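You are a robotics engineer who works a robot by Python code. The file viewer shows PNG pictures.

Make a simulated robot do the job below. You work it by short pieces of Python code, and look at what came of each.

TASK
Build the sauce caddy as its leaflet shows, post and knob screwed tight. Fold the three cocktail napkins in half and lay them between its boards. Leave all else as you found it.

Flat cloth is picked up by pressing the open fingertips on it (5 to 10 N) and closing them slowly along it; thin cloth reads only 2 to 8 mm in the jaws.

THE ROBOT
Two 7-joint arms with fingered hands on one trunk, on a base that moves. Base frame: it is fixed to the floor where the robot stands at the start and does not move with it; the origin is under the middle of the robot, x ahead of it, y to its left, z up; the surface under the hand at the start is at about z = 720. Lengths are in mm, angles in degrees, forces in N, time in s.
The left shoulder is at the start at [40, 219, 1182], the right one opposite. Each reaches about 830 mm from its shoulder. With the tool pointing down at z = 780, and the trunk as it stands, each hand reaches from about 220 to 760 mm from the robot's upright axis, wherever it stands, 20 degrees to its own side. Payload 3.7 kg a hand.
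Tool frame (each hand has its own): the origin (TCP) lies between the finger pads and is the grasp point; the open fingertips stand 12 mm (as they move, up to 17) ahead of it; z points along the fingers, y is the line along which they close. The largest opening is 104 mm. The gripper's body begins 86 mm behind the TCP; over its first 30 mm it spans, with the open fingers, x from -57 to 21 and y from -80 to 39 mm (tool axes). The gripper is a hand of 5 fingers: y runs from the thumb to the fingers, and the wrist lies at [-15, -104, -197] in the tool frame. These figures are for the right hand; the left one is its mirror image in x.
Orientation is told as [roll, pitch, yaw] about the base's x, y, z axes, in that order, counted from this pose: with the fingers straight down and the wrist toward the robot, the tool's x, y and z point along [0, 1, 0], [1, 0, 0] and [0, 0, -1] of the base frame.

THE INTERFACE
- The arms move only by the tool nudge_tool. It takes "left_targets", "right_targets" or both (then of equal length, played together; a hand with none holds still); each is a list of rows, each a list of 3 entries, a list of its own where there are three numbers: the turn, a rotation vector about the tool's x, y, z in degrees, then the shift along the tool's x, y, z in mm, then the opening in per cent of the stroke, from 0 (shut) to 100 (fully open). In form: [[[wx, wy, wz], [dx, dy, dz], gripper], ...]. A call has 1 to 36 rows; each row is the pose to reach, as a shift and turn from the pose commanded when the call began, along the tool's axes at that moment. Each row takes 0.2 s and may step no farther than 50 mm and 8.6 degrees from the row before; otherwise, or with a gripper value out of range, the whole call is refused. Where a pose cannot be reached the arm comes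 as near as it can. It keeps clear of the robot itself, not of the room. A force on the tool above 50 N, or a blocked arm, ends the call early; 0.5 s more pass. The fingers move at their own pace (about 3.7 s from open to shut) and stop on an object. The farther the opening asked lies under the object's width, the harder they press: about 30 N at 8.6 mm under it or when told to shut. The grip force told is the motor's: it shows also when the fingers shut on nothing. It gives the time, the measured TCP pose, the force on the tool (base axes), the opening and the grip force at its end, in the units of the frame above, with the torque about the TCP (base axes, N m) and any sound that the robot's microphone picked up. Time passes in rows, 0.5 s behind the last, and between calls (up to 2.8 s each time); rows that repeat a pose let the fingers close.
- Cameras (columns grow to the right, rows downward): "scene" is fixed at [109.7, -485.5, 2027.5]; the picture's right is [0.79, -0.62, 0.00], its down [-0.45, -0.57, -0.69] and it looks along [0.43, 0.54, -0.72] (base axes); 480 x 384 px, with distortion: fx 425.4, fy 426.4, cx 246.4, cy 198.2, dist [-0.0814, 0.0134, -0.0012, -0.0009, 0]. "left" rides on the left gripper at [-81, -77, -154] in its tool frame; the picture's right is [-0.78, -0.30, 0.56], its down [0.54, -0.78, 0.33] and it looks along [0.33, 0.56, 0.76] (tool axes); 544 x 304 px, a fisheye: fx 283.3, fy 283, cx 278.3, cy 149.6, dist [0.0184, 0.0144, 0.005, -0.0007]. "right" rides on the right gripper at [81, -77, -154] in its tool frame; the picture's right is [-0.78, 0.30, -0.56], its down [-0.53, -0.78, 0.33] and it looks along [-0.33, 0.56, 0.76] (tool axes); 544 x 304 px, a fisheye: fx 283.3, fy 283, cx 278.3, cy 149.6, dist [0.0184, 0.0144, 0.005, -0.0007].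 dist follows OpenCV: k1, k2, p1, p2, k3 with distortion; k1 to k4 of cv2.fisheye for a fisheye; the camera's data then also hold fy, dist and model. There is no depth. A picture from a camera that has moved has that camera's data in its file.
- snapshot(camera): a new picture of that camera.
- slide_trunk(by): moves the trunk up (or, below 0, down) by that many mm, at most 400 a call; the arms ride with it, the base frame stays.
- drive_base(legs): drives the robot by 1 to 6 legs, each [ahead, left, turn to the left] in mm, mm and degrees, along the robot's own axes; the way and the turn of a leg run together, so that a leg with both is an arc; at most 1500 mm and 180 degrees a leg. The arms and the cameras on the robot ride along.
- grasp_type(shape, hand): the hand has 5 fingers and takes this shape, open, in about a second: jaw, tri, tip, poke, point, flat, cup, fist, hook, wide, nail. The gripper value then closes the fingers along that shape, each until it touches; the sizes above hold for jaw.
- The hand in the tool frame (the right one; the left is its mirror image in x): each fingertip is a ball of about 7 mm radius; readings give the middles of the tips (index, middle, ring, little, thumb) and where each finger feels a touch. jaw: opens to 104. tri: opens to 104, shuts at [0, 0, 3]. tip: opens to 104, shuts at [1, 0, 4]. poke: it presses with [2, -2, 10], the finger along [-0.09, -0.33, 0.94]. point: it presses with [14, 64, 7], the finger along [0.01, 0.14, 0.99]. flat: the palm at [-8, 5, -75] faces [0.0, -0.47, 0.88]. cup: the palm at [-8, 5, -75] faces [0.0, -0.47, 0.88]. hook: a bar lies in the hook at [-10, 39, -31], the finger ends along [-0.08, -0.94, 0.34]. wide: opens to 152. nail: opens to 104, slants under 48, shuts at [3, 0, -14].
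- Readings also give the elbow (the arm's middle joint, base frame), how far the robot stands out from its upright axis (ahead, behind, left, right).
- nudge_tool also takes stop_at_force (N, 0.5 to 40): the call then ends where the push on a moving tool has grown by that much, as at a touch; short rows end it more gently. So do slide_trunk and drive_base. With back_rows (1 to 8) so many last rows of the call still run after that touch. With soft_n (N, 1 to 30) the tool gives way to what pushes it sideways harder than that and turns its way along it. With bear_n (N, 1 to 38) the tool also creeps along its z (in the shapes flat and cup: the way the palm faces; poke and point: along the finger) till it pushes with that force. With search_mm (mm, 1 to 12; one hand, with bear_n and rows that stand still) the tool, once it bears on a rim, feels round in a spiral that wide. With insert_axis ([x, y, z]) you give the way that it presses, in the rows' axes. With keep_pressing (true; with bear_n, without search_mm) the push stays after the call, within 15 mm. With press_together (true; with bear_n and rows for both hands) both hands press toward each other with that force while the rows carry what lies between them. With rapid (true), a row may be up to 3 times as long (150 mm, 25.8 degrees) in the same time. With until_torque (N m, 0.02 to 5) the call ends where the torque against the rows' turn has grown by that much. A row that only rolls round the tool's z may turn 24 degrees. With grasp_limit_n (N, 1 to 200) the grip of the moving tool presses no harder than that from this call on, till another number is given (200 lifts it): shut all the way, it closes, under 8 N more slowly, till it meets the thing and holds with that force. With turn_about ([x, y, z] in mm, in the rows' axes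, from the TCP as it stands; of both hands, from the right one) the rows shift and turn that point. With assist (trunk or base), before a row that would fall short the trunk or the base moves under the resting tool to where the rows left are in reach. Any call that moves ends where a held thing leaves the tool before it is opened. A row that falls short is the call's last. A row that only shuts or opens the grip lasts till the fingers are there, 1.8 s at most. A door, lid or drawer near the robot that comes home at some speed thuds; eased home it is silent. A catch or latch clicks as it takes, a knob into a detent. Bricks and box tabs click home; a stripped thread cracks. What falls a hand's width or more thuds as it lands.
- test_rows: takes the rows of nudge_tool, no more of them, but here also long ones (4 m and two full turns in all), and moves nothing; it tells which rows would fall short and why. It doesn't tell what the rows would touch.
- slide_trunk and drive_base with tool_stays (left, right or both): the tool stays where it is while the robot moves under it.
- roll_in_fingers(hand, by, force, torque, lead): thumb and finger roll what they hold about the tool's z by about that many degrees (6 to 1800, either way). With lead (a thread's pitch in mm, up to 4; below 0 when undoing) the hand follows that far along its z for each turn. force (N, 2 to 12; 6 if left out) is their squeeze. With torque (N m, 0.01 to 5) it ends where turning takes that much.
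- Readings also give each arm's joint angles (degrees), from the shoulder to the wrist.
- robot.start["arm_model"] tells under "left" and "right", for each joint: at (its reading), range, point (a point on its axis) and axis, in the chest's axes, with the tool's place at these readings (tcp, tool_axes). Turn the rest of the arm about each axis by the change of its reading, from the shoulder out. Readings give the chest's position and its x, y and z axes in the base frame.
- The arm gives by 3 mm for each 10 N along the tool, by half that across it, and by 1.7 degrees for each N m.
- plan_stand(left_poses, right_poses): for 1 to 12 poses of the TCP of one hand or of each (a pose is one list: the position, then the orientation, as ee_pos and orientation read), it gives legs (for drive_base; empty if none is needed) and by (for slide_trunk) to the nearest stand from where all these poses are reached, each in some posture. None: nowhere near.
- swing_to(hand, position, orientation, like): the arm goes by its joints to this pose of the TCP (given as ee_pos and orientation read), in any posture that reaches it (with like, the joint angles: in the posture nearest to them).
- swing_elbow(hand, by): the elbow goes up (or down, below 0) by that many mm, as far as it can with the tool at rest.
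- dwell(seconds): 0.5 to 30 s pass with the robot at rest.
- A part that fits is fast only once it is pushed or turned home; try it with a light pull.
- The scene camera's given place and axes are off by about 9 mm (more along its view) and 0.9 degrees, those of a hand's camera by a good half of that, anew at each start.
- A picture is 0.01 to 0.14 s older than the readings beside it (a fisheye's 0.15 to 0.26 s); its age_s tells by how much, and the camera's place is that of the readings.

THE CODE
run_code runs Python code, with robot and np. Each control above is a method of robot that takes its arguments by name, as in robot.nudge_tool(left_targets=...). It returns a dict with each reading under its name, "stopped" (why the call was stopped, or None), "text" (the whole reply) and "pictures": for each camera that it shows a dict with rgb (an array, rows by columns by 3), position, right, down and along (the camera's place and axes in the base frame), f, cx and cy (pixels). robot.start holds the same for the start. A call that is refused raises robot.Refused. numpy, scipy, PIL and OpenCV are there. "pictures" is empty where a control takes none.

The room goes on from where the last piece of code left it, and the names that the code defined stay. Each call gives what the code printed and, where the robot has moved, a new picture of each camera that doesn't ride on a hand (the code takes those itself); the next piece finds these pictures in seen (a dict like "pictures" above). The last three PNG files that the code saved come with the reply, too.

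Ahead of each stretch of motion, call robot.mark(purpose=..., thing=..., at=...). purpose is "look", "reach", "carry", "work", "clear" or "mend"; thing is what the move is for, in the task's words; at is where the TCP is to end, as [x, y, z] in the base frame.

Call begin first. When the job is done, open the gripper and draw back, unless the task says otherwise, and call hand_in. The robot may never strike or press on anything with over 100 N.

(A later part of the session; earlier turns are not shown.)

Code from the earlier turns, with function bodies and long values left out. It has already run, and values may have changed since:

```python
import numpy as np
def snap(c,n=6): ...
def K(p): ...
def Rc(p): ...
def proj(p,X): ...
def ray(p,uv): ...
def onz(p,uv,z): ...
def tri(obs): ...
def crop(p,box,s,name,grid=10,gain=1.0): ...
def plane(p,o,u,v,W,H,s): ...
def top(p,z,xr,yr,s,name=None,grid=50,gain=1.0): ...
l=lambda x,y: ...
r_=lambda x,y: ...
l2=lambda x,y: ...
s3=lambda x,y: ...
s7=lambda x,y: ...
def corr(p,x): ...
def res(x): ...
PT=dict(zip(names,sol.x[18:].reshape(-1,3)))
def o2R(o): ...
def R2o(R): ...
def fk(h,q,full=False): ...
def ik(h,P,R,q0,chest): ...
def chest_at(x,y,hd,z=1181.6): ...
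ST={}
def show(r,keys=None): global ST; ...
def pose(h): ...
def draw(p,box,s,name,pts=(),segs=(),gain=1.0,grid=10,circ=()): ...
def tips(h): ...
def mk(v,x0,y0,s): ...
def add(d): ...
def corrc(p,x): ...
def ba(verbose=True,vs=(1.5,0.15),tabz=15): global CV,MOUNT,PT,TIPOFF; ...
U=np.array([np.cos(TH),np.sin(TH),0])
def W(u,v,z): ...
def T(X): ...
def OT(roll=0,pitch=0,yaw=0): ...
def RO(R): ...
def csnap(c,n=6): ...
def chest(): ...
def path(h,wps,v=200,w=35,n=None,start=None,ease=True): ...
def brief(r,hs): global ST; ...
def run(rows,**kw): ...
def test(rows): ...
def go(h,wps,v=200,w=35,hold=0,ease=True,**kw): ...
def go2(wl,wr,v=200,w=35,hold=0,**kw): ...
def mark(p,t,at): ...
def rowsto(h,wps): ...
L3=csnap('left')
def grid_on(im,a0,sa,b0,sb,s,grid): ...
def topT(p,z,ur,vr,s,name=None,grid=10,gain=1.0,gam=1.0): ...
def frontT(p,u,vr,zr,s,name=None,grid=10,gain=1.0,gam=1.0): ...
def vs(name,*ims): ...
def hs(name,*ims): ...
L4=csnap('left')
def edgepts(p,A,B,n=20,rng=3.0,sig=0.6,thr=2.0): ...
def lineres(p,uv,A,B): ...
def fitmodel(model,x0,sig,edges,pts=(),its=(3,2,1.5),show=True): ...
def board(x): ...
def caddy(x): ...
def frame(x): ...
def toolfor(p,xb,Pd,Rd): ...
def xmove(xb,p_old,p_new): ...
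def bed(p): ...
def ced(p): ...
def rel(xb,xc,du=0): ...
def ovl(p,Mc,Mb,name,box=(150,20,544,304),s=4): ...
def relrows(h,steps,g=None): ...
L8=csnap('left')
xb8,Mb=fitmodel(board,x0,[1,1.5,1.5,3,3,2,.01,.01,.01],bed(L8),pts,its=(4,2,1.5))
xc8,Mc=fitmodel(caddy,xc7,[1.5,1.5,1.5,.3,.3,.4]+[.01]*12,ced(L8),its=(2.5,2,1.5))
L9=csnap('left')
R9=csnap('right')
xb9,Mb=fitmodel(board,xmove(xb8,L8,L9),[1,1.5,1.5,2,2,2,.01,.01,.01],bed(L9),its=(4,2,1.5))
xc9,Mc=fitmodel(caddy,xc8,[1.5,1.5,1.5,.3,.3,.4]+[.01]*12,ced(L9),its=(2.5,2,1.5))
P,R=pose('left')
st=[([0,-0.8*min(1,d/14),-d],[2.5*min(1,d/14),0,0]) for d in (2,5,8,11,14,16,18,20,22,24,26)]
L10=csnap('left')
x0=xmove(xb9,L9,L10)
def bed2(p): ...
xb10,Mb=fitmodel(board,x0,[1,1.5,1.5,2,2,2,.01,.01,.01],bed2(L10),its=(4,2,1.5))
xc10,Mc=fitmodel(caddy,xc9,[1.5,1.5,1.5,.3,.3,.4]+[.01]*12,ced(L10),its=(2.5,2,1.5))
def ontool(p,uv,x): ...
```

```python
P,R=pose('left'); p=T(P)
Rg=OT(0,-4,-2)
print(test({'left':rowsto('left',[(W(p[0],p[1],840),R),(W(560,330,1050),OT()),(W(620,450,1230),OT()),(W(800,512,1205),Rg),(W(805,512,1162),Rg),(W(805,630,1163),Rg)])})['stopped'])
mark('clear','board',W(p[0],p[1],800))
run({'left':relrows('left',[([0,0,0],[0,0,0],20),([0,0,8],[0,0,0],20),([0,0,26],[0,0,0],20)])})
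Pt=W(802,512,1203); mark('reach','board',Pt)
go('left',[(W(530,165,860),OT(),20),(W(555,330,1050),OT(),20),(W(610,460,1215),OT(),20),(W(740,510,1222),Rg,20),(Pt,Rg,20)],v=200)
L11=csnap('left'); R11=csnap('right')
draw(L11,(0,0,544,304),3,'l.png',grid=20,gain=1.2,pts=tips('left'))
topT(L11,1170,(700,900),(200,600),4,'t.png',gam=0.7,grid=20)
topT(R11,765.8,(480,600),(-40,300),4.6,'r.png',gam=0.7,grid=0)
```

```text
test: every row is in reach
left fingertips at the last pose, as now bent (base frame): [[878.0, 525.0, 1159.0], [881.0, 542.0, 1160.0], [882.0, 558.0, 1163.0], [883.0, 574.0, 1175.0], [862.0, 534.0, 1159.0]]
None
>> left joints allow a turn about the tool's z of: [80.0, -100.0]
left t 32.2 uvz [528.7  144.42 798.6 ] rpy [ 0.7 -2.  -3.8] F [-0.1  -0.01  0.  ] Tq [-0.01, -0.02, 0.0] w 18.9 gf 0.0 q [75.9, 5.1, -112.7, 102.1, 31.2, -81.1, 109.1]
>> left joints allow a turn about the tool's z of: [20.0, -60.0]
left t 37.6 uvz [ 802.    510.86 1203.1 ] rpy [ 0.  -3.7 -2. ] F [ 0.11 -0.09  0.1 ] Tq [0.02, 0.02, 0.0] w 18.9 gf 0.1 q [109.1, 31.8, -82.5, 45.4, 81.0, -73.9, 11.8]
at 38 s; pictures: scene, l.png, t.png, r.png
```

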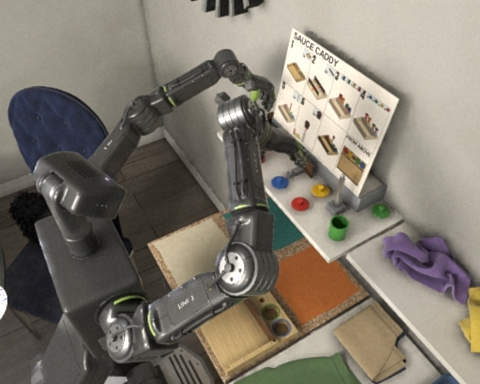

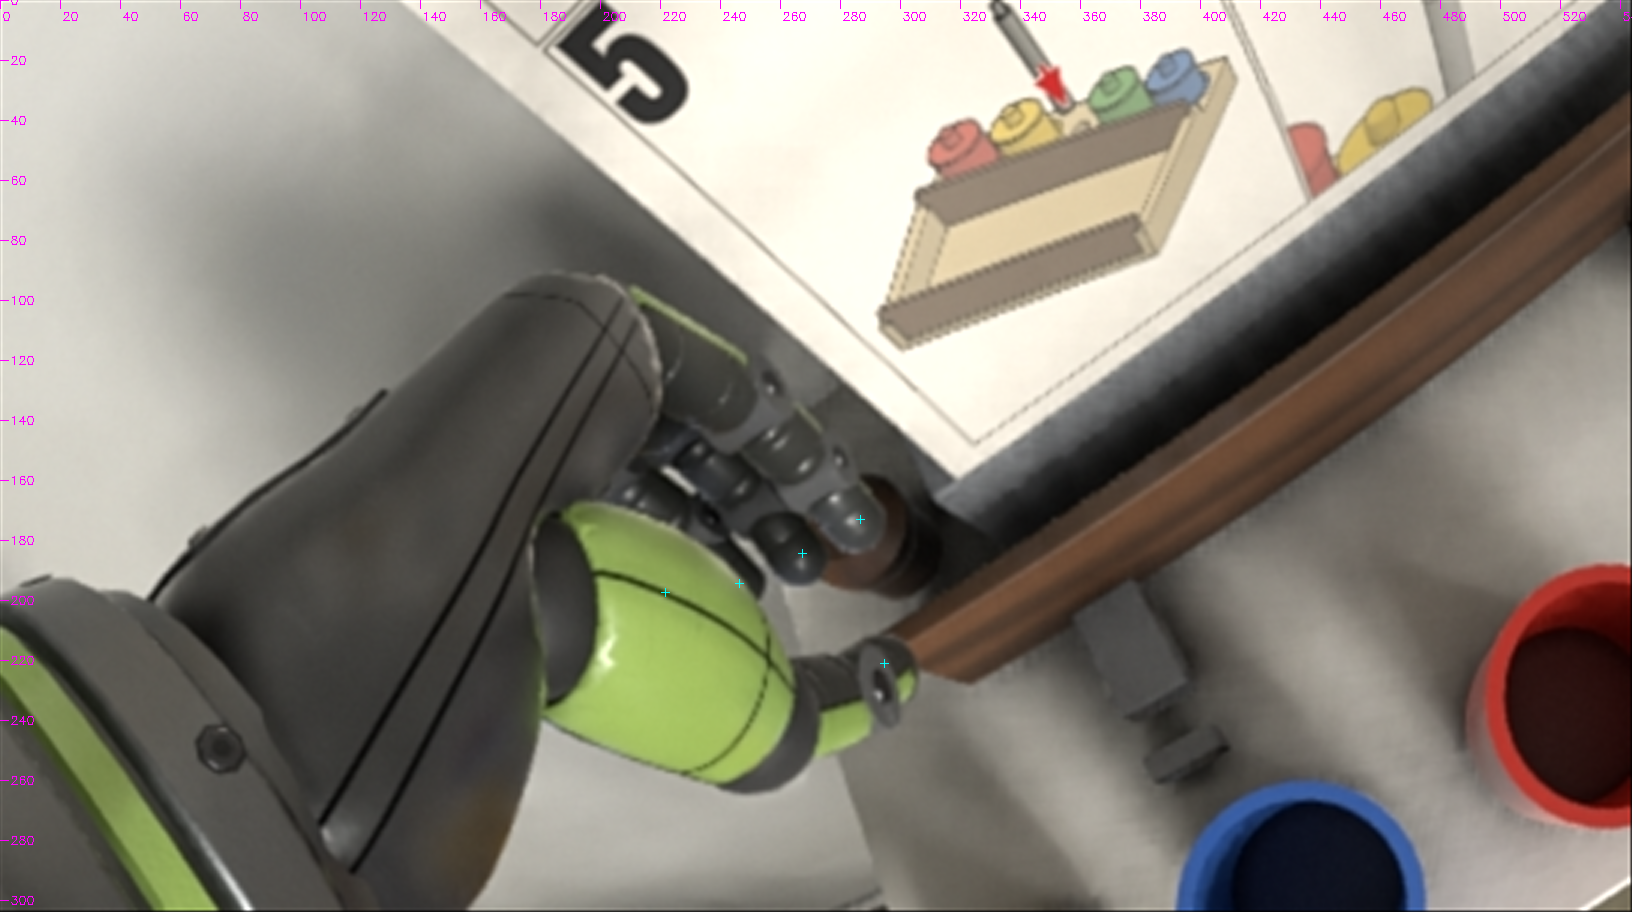

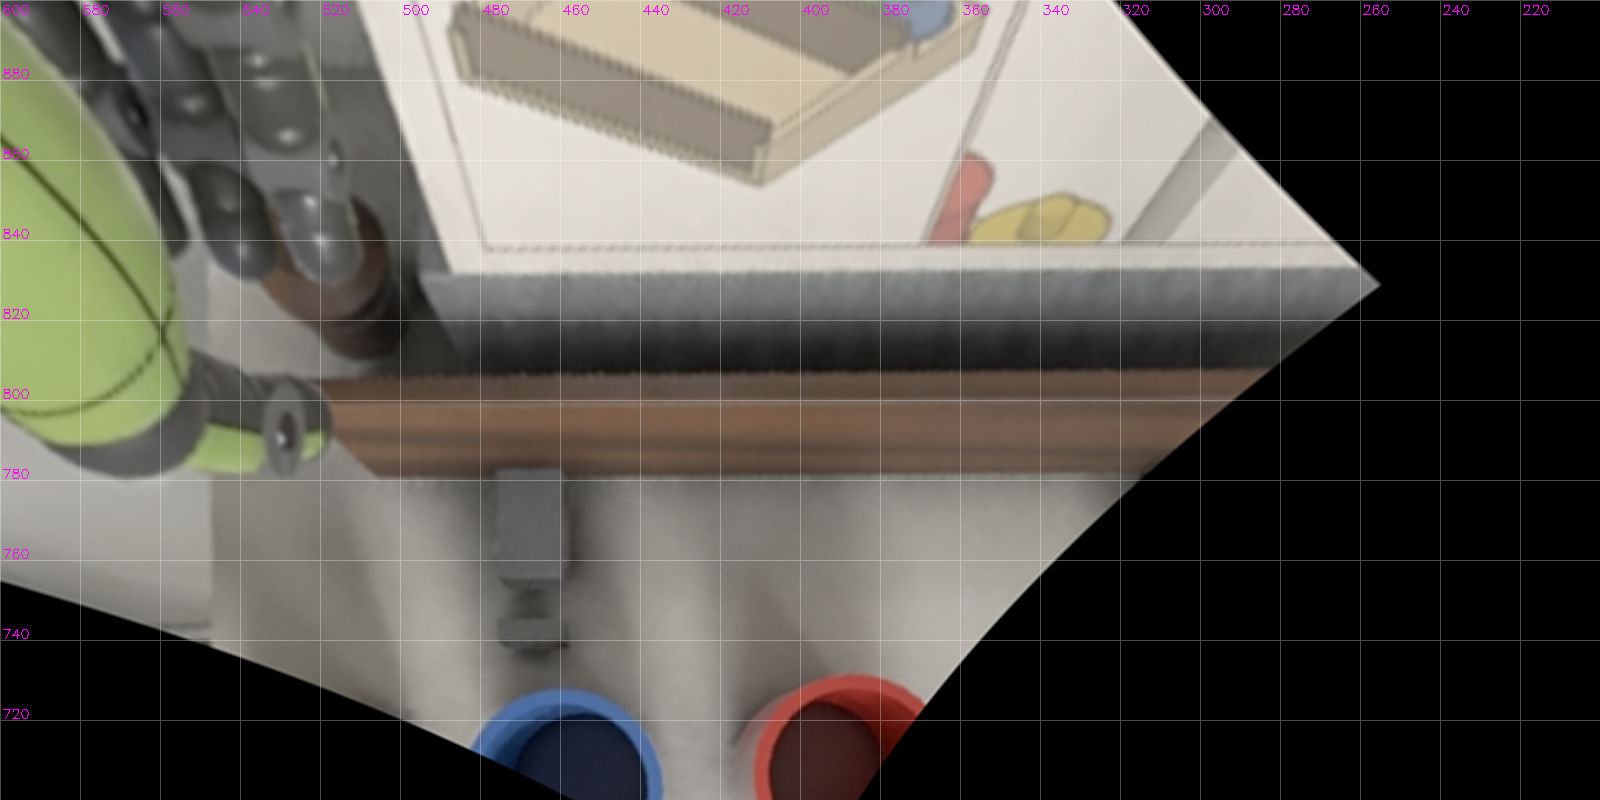

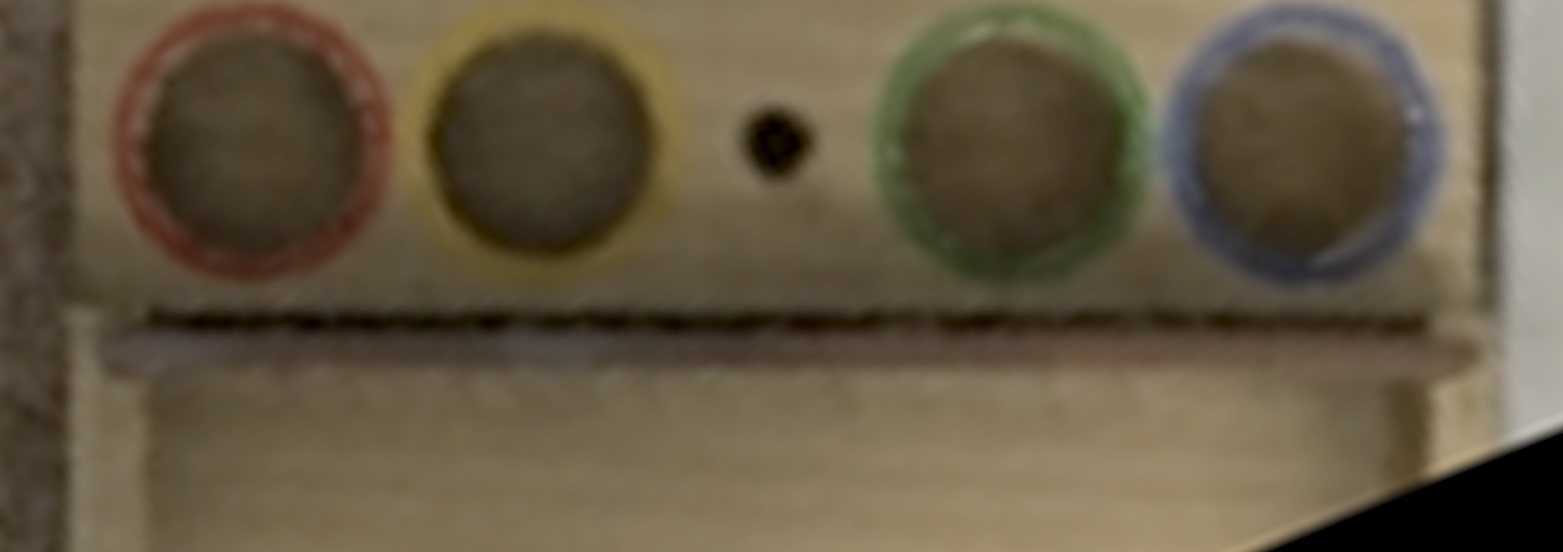

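```python
Rg=OT(-4,-3,0)
Pt=W(802.5,514,1164); mark('reach','board',Pt)
test({'left':rowsto('left',[(Pt,Rg),(W(802,641,1164),Rg)])})
go('left',[(W(802.5,514,1188),Rg,18),(Pt,Rg,18)],v=80,stop_at_force=4)
if not ST['stopped']:
    run({'left':[[[0,0,0],[0,0,0],0]]*2},grasp_limit_n=10); print(ST['left_fingertips'])
L12=csnap('left')
draw(L12,(0,0,544,304),3,'l.png',grid=20,gain=1.2,pts=tips('left'))
topT(L12,1170,(700,900),(200,600),4,'t.png',gam=0.7,grid=20)
```

```text
test: every row is in reach
left fingertips at the last pose, as now bent (base frame): [[887.0, 537.0, 1162.0], [889.0, 554.0, 1160.0], [891.0, 571.0, 1163.0], [894.0, 586.0, 1174.0], [853.0, 547.0, 1160.0]]
>> left joints allow a turn about the tool's z of: [30.0, -60.0]
left t 39.6 uvz [ 803.1   514.41 1164.4 ] rpy [-3.6 -3.2 -0.2] F [-0.11  0.09 -0.2 ] Tq [-0.02, -0.04, 0.0] w 17.6 gf 0.0 q [104.5, 35.4, -81.2, 50.2, 80.9, -70.9, 16.0]
>> left_mean force: [0.02, -0.04, 0.22]
>> left_touch: [[-6.4, 5.2, 4.4], [11.4, 2.7, 3.9], -, -, [0.2, -5.4, 2.3]]
>> right_mean force: [0.09, -0.1, 0.07]
>> left joints allow a turn about the tool's z of: [30.0, -60.0]
left t 41.1 uvz [ 802.9   514.39 1164.4 ] rpy [-3.6 -3.2 -0.2] F [ 0.12 -0.19  0.3 ] Tq [0.03, -0.01, 0.01] w 0.6 gf 9.5 q [104.5, 35.4, -81.2, 50.2, 81.0, -70.9, 16.0]
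[[-5.1, 7.7, 5.1], [10.2, 7.9, 5.1], [27.9, 2.0, 0.2], [43.4, 3.4, -12.1], [0.0, -9.3, 3.3]]
at 41 s; pictures: scene, l.png, t.png
```

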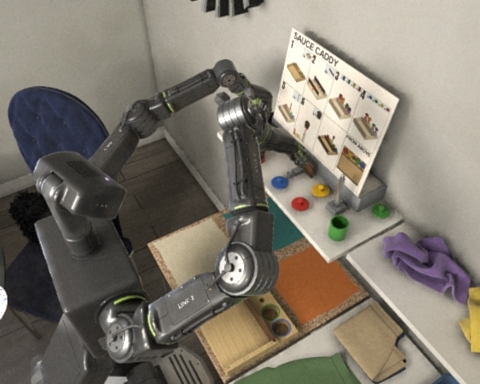

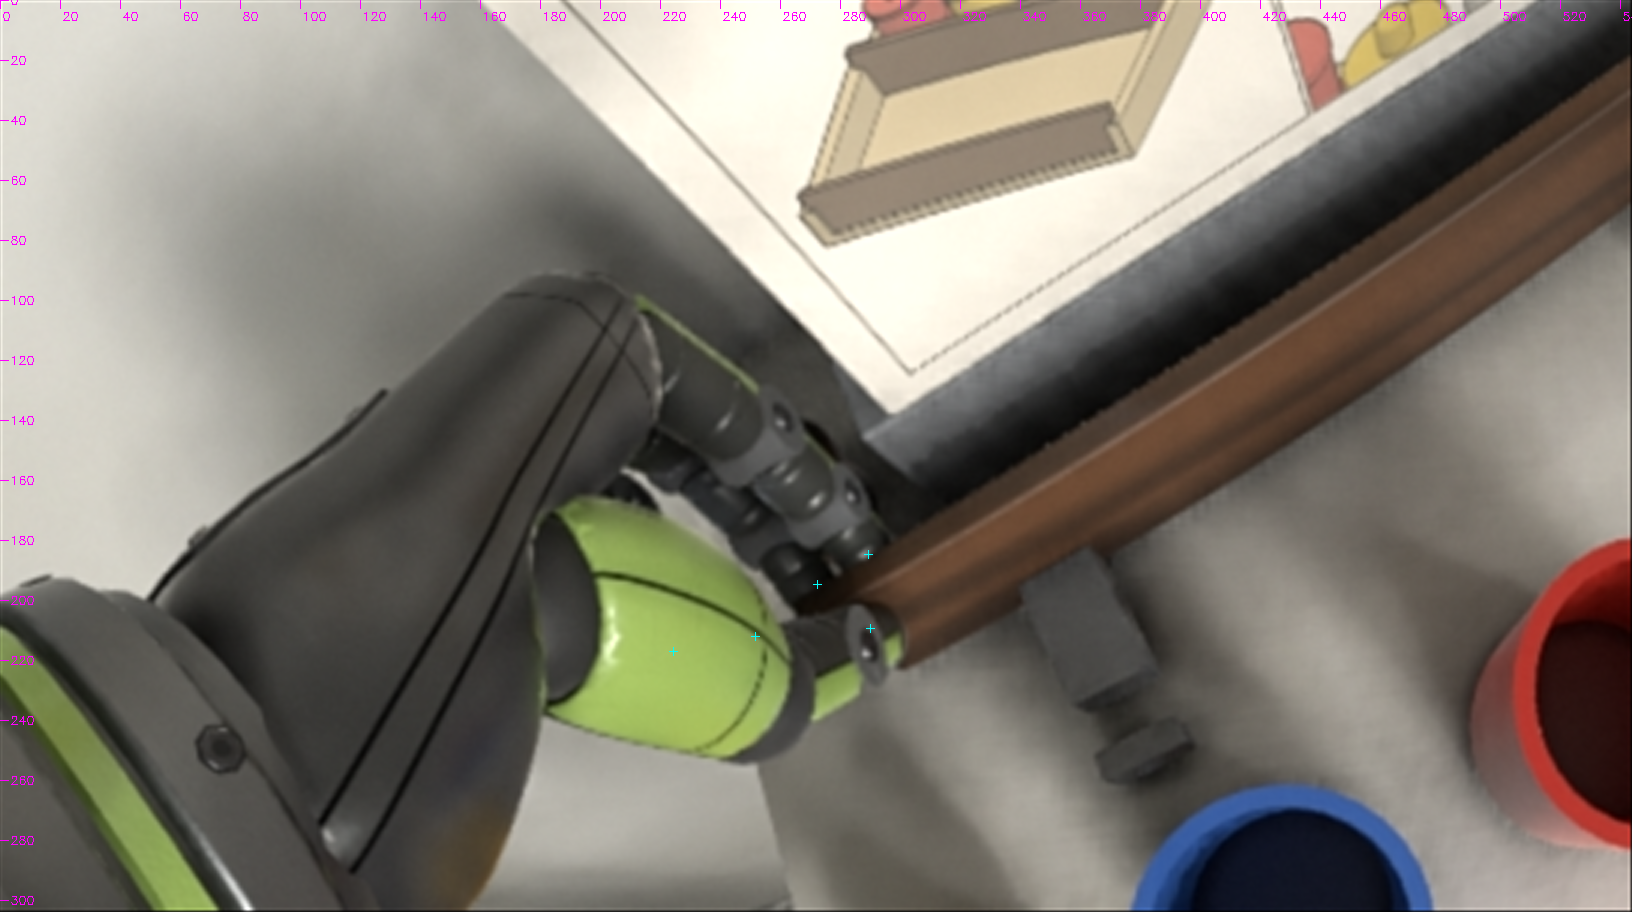

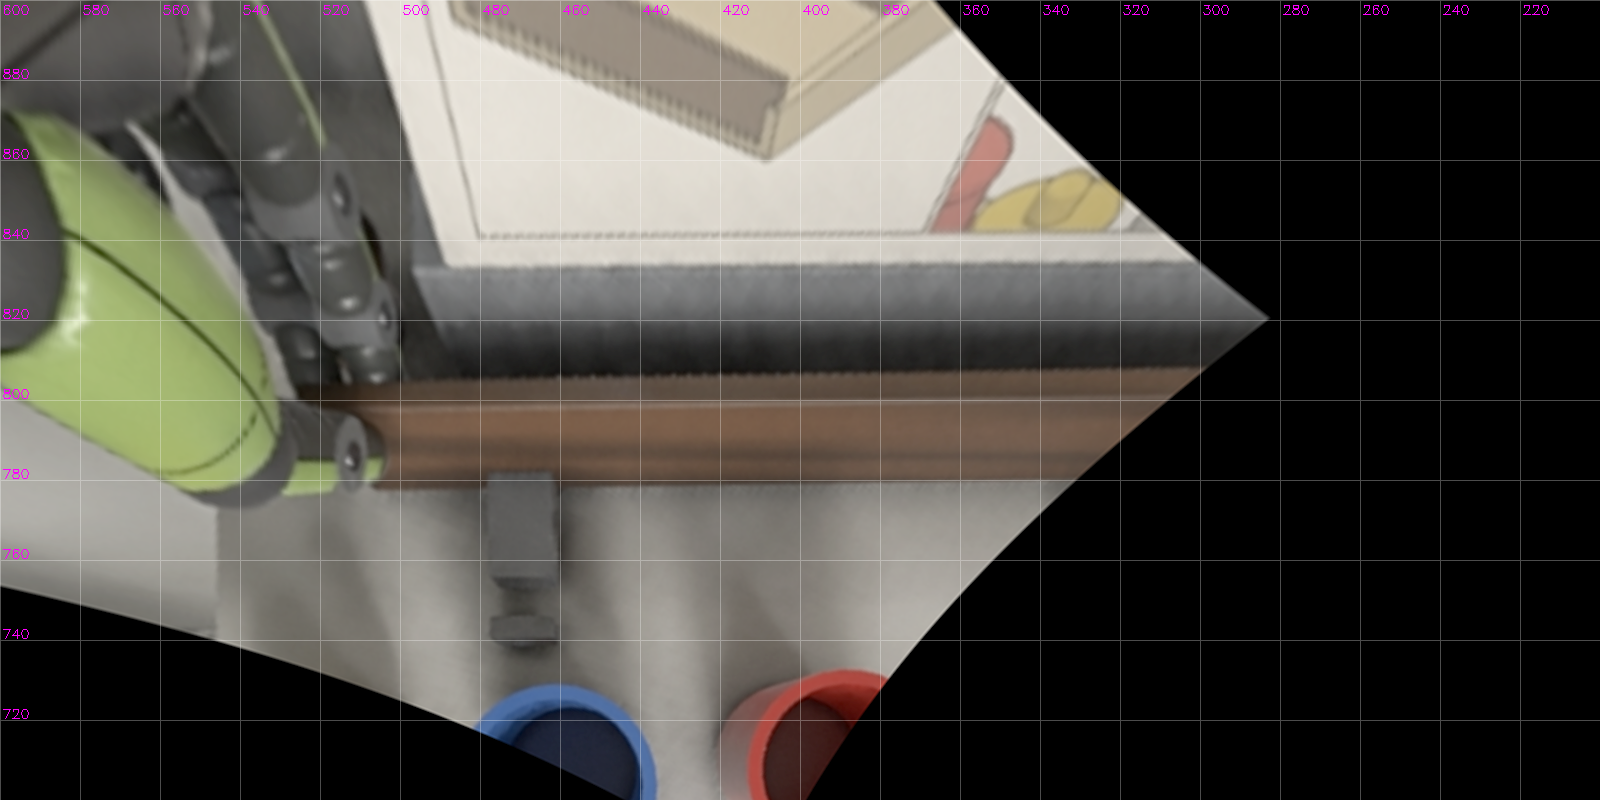

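```python
P,R=pose('left')
Pt=P+W(-1.6,127,0.7); mark('work','board',Pt)
go('left',[(Pt,R,0)],v=90,stop_at_force=6)
L13=csnap('left')
topT(L13,1170,(700,900),(300,700),4,'t.png',gam=0.7,grid=20)
draw(L13,(0,0,544,304),3,'l.png',grid=20,gain=1.2,pts=tips('left'))
```

```text
>> left_touch: [[-5.9, 3.4, 4.2], [10.9, 3.0, 4.2], -, -, [-0.1, -6.0, 3.0]]
>> left joints allow a turn about the tool's z of: [0.0, -50.0]
left t 47.0 uvz [ 801.37  641.56 1163.7 ] rpy [-3.7 -3.1  0.2] F [-0.21  0.08 -0.1 ] Tq [-0.02, -0.02, -0.01] w 2.2 gf 10.1 q [105.7, 33.6, -77.4, 21.8, 86.6, -71.3, -11.7]
at 47 s; pictures: scene, t.png, l.png
```

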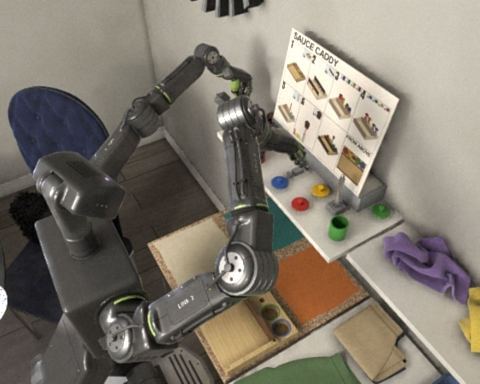

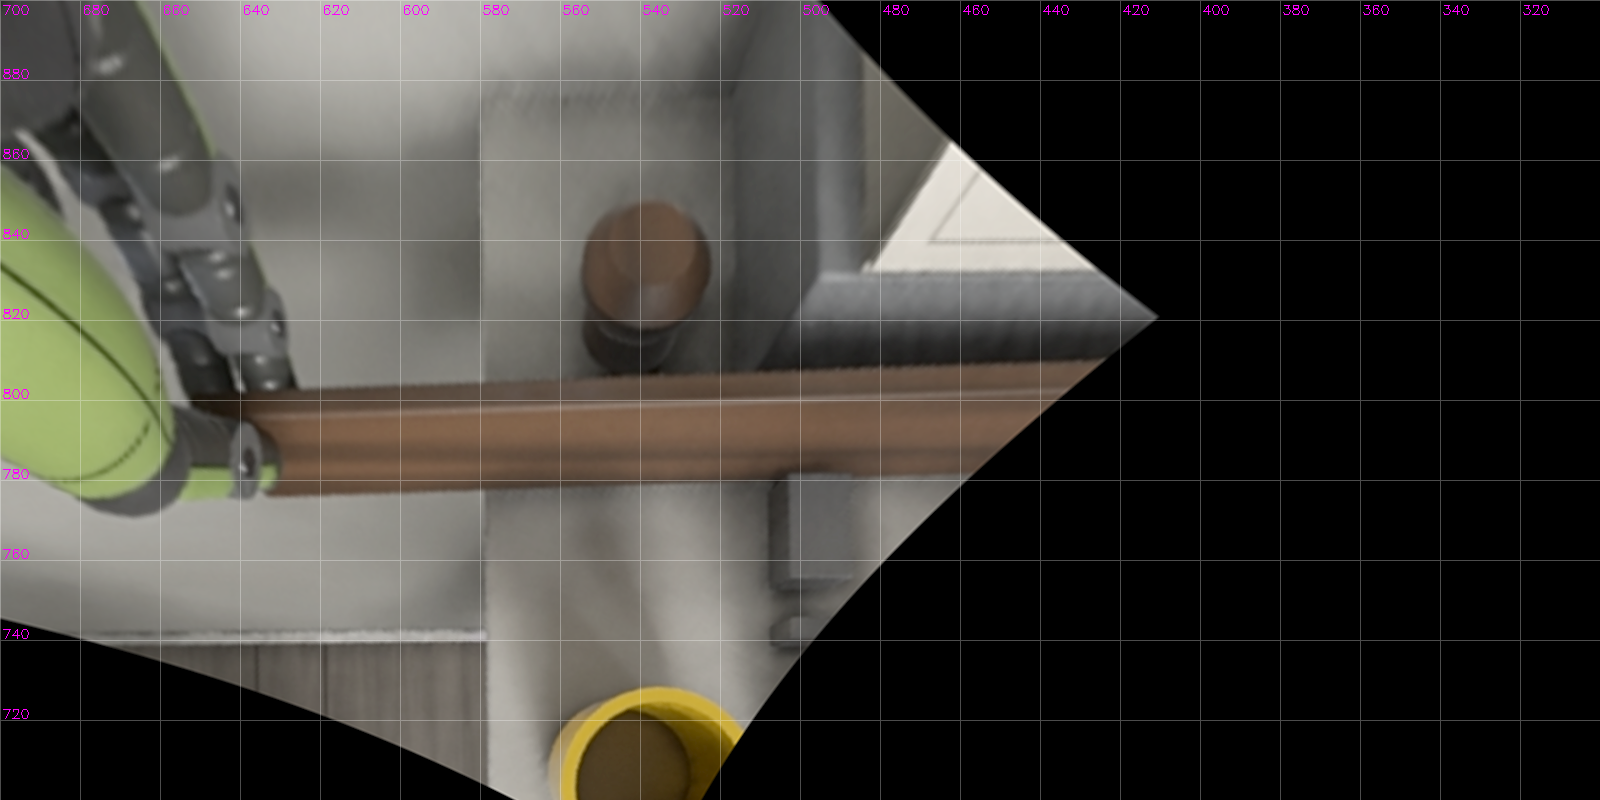

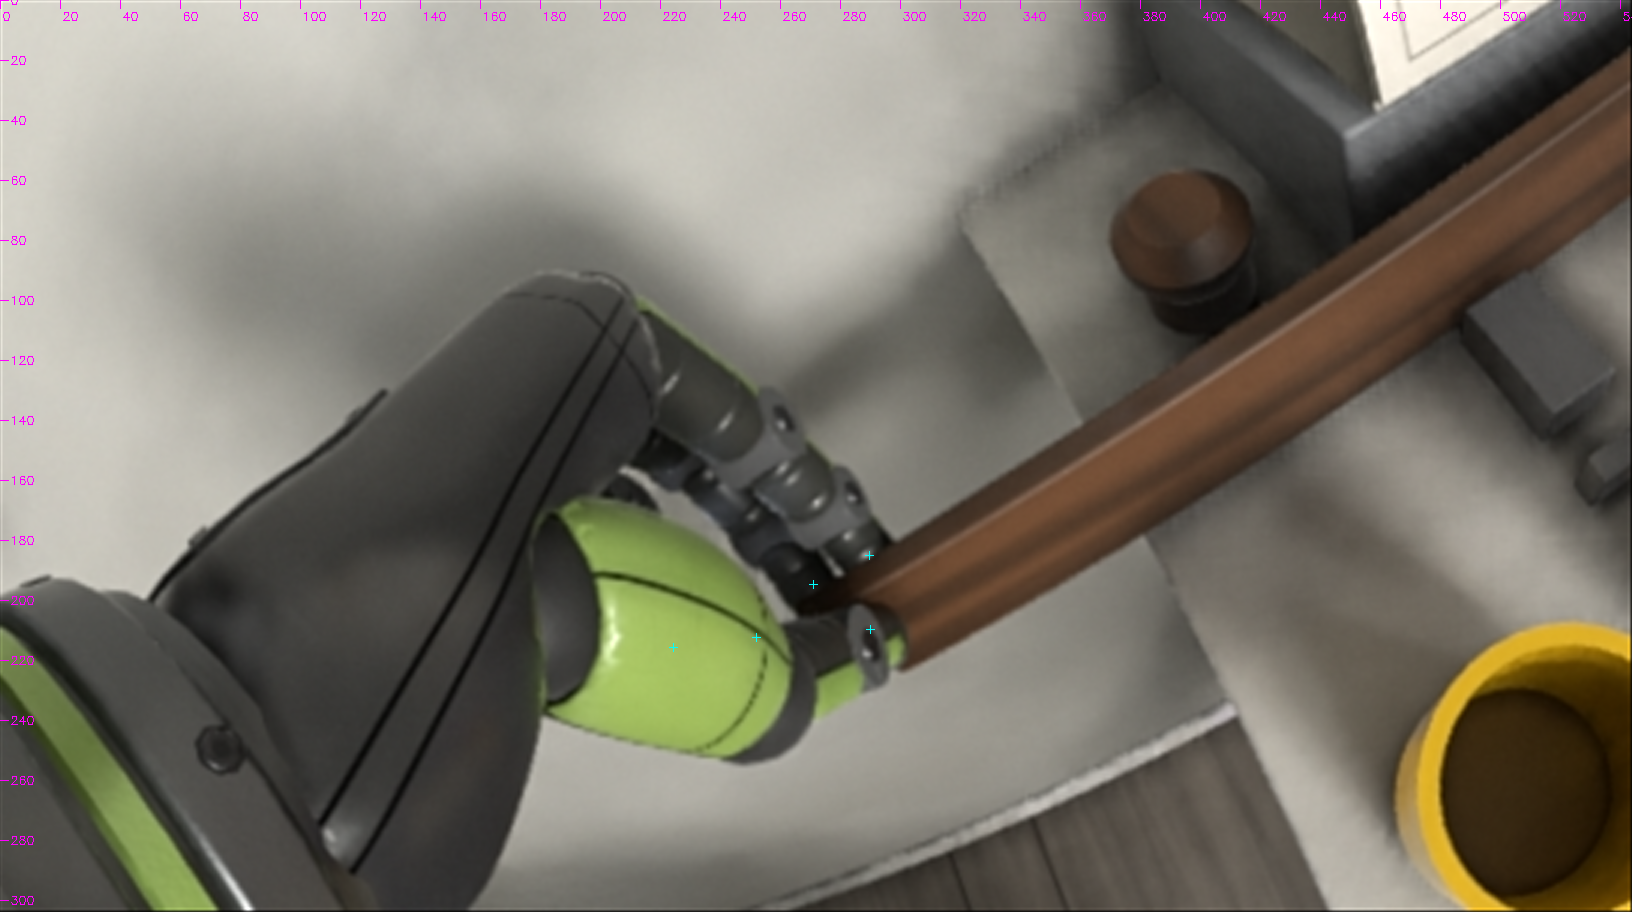

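```python
P,R=pose('left')
Rg=OT(-2,-2,-3); Pt=W(803.6,515,1163); mark('reach','board',Pt)
rows=[[[0,0,0],[0,0,0],20/1.04]]+path('left',[(W(802,590,1164.5),R,20),(Pt,Rg,19)],v=110,start=(P,R,20))
run({'left':rows},grasp_limit_n=200)
L14=csnap('left')
topT(L14,1170,(700,900),(300,700),4,'t0.png',gam=0.7,grid=20)
if not ST['stopped'] and np.linalg.norm(ST['left_ft_force'])<3:
    run({'left':[[[0,0,0],[0,0,0],0]]*2}); print(ST['left_fingertips'])
L15=csnap('left')
topT(L15,1170,(700,900),(300,700),4,'t.png',gam=0.7,grid=20)
```

```text
>> left joints allow a turn about the tool's z of: [30.0, -60.0]
left t 50.1 uvz [ 802.44  514.04 1164.1 ] rpy [-2.3 -2.  -3.2] F [0.29 0.13 0.1 ] Tq [-0.03, 0.04, -0.02] w 19.2 gf 0.1 q [105.4, 34.0, -82.5, 47.2, 83.5, -71.6, 11.0]
>> left_mean force: [-0.34, -0.11, 0.18]
>> left_touch: [[-6.1, 6.0, 4.2], [9.0, 2.6, 4.0], [27.0, -0.1, 0.2], -, [-2.2, -2.9, 3.2]]
>> right_mean force: [0.01, -0.03, -0.02]
>> left joints allow a turn about the tool's z of: [30.0, -60.0]
left t 51.7 uvz [ 801.27  513.7  1163.5 ] rpy [-2.4 -1.9 -3.5] F [-1.59 -1.09 -0.1 ] Tq [-0.04, 0.02, -0.1] w 0.3 gf 29.5 q [105.3, 34.2, -82.4, 47.3, 83.7, -71.6, 10.7]
[[-4.6, 10.3, 4.5], [10.4, 7.7, 3.7], [27.9, 3.9, 0.8], [41.7, 3.2, -12.1], [-3.6, -7.0, 2.1]]
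at 52 s; pictures: scene, t0.png, t.png
```

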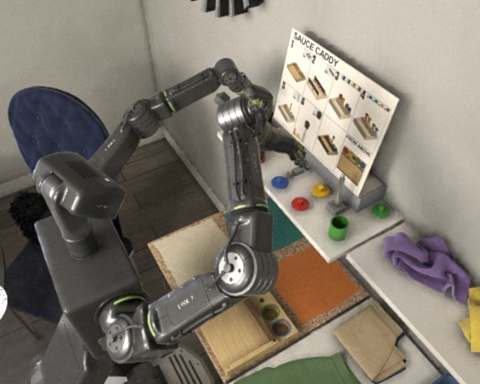

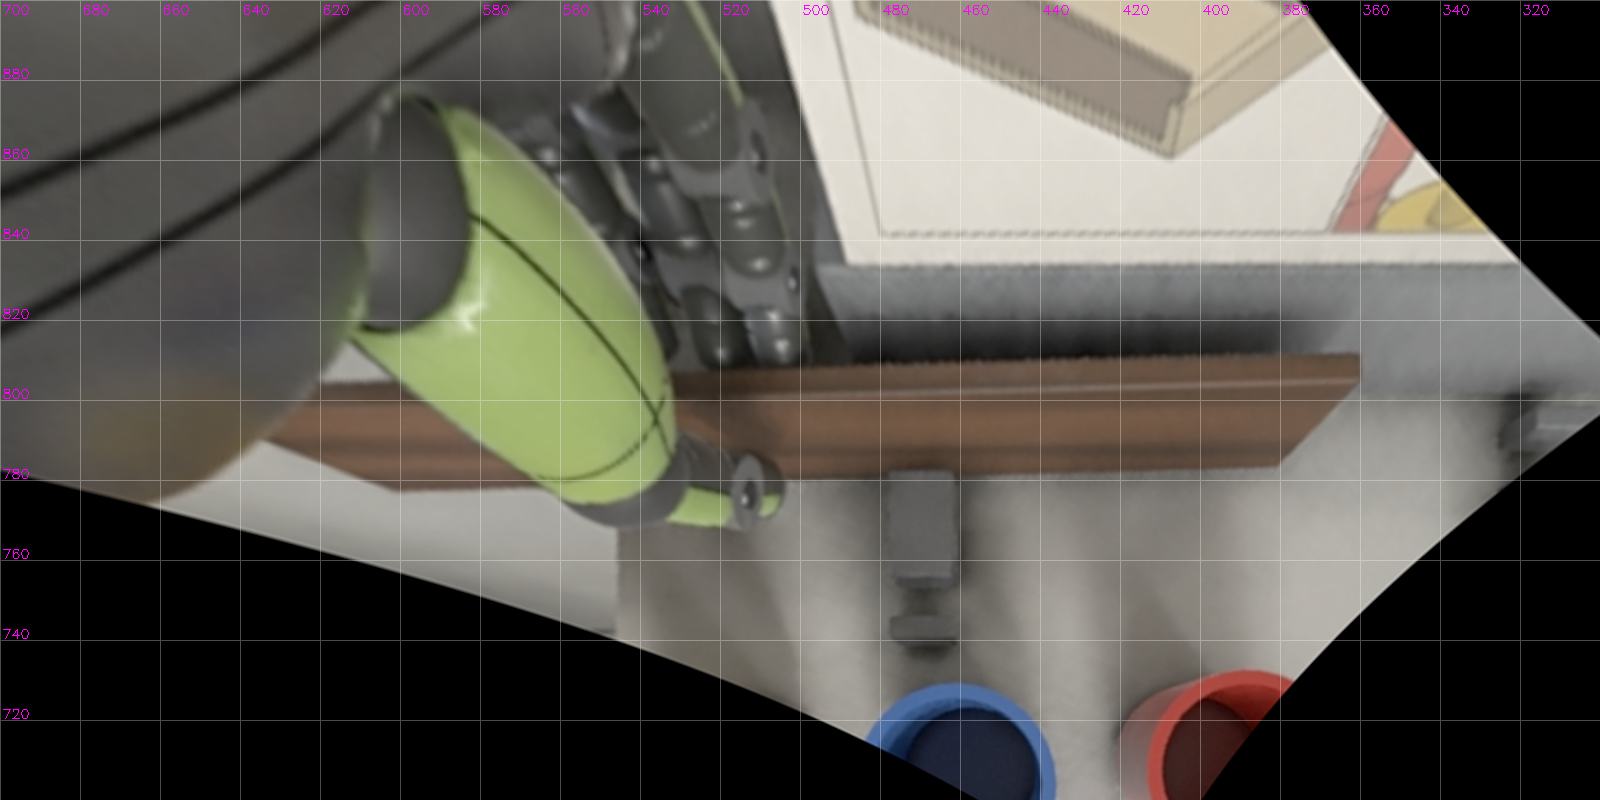

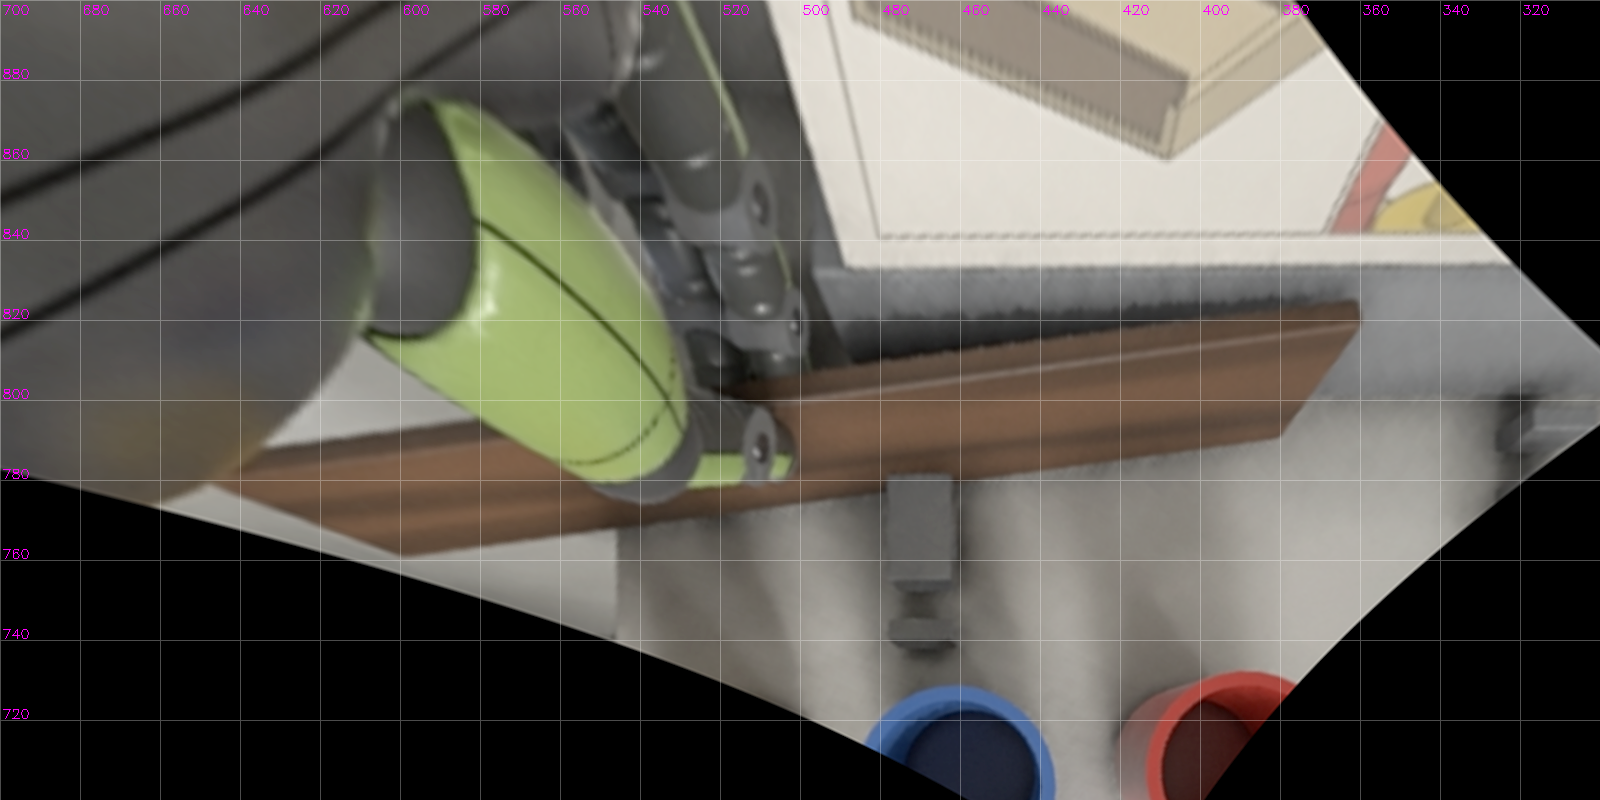

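```python
P,R=pose('left'); mark('mend','board',P+W(2.5,0,0))
run({'left':relrows('left',[([0.6,0,0],[0,0,-1]),([1.5,0,0],[0,0,-2.3]),([2,0,0],[0,0,-3])])},grasp_limit_n=12); print(ST['left_fingertips'])
L16=csnap('left')
topT(L16,1170,(700,900),(300,700),4,'t.png',gam=0.7,grid=20)
```

```text
>> left_touch: [[-7.1, 5.1, 5.0], [10.2, 2.1, 3.4], [26.5, -1.7, 1.1], -, [-0.3, -3.7, 3.4]]
>> left joints allow a turn about the tool's z of: [20.0, -70.0]
left t 53.3 uvz [ 803.83  515.   1163.6 ] rpy [-2.3 -1.8 -6.3] F [-0.5  -0.06  0.  ] Tq [-0.02, 0.01, -0.02] w 0.0 gf 12.0 q [104.9, 33.2, -81.3, 44.4, 85.2, -71.7, 5.7]
[[-6.0, 10.0, 4.9], [10.9, 6.7, 4.1], [28.4, 3.4, 1.8], [41.7, 3.2, -12.1], [-0.9, -7.9, 4.1]]
at 53 s; pictures: scene, t.png
```

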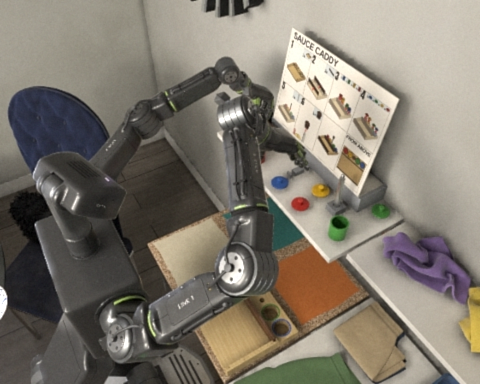

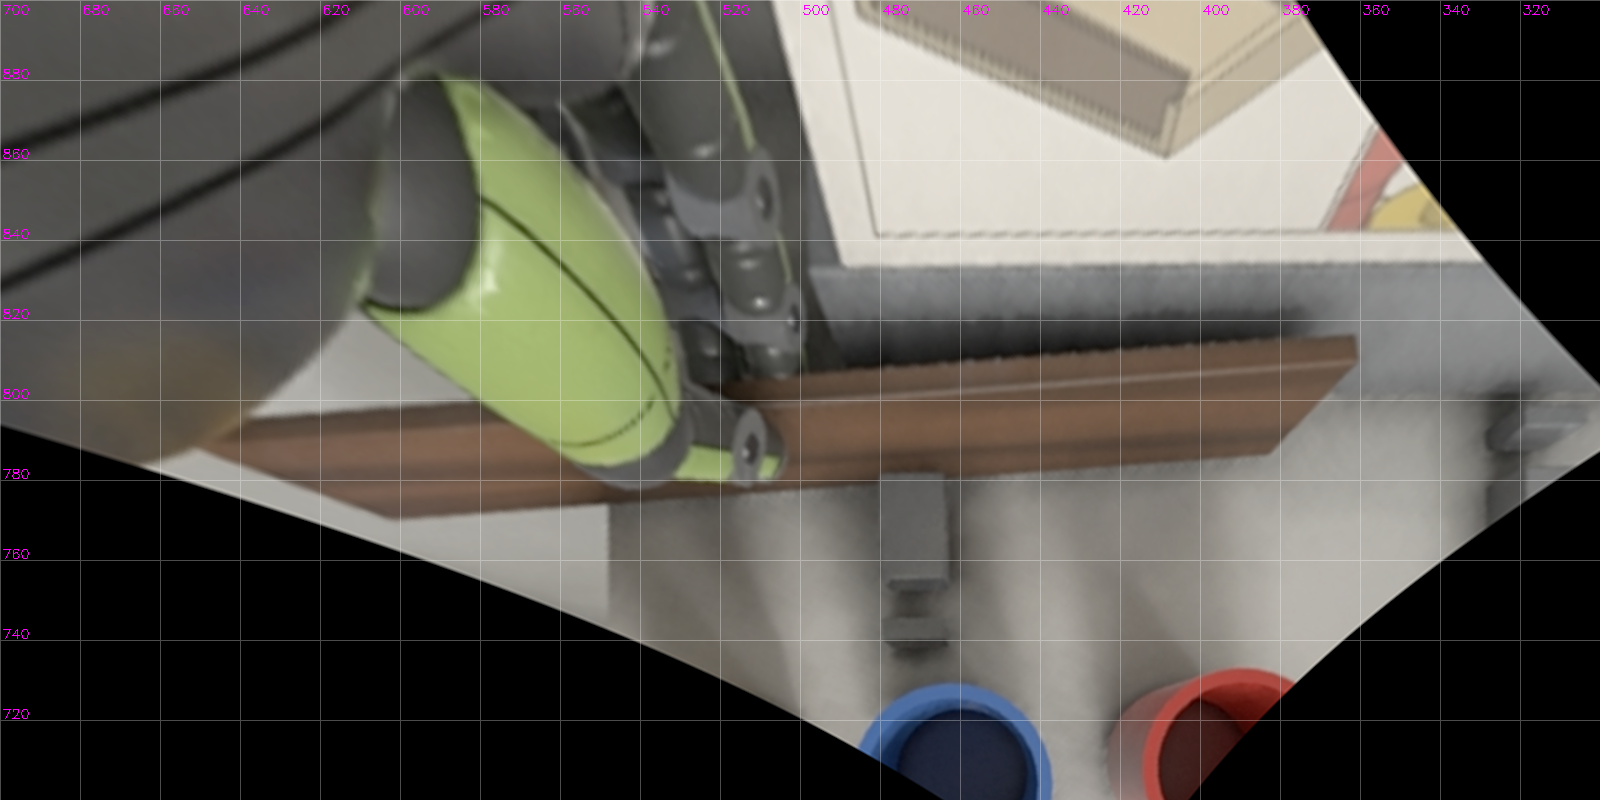

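```python
P,R=pose('left'); p=T(P); Rn=OT(-2,-1.5,-10)
Pt=W(361,135,822)
rows=path('left',[(W(p[0]-0.5,p[1]+1,1195),R,0),(W(785,518,1238),R,0),(W(610,460,1238),Rn,0),(W(490,330,1050),Rn,0),(W(375,160,862),Rn,0),(Pt,Rn,0)],v=180)
print(len(rows)); t=test({'left':rows})
if 'every row' in t['text']:
    mark('carry','board',Pt)
    run({'left':rows})
    L17=csnap('left'); R17=csnap('right'); S17=csnap('scene')
    print(ST['left_fingertips'])
    draw(L17,(0,0,544,304),3,'l.png',grid=20,gain=1.3,pts=[PT[n] for n in('sNL','sNR','hole','hr','hy','hg','hb')])
    topT(L17,765,(320,520),(-50,310),4.4,'t.png',gam=0.7,grid=20)
```

```text
26
test: left hand would fall short: row 18, 19, 20 (row 18: joint 4 at its end (1 is at the shoulder); short by 24.0 mm and 0.0 degrees; another posture of the arm reaches the last pose; with assist the robot looks for a place from which the rows are in reach)
left fingertips at the last pose, as now bent (base frame): [[385.0, 83.0, 815.0], [388.0, 100.0, 815.0], [388.0, 117.0, 817.0], [392.0, 131.0, 830.0], [369.0, 93.0, 816.0]]
at 53 s; pictures: scene
```

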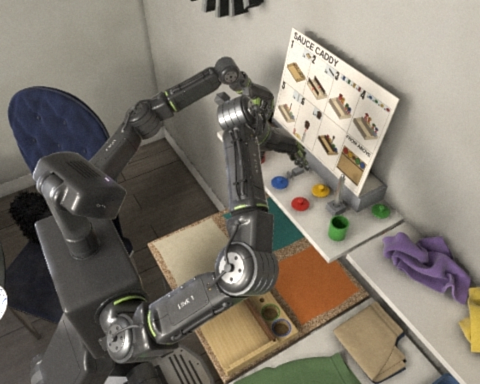

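```python
rows=path('left',[(W(p[0]-0.5,p[1]+1,1195),R,0),(W(785,518,1238),R,0),(W(610,450,1238),Rn,0),(W(545,300,1040),Rn,0),(W(450,170,880),Rn,0),(W(372,137,835),Rn,0),(Pt,Rn,0)],v=180)
print(len(rows)); t=test({'left':rows})
if 'every row' in t['text']:
    mark('carry','board',Pt)
    run({'left':rows})
    L17=csnap('left'); R17=csnap('right'); S17=csnap('scene')
    print(ST['left_fingertips'])
    draw(L17,(0,0,544,304),3,'l.png',grid=20,gain=1.3,pts=[PT[n] for n in('sNL','sNR','hole','hr','hy','hg','hb')])
    topT(L17,765,(320,520),(-50,310),4.4,'t.png',gam=0.7,grid=20)
```

```text
27
test: every row is in reach
left fingertips at the last pose, as now bent (base frame): [[385.0, 83.0, 815.0], [388.0, 100.0, 815.0], [388.0, 117.0, 817.0], [392.0, 131.0, 830.0], [369.0, 93.0, 816.0]]
>> left_touch: [[-5.8, 4.2, 4.9], [9.9, 2.0, 4.2], [27.1, -1.9, -0.5], -, [1.4, -5.3, 3.2]]
>> left joints allow a turn about the tool's z of: [170.0, 0.0]
left t 59.8 uvz [364.77 134.42 819.6 ] rpy [-2.  -1.8 -9.8] F [-0.1  -0.01 -0.5 ] Tq [0.01, 0.01, 0.01] w 0.0 gf 11.7 q [66.1, -1.0, -114.5, 124.8, 22.5, -104.7, 119.7]
[[-6.0, 10.0, 4.9], [10.5, 6.7, 5.1], [28.1, 2.1, -0.2], [41.7, 3.2, -12.1], [0.5, -10.0, 3.0]]
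at 60 s; pictures: scene, l.png, t.png
```

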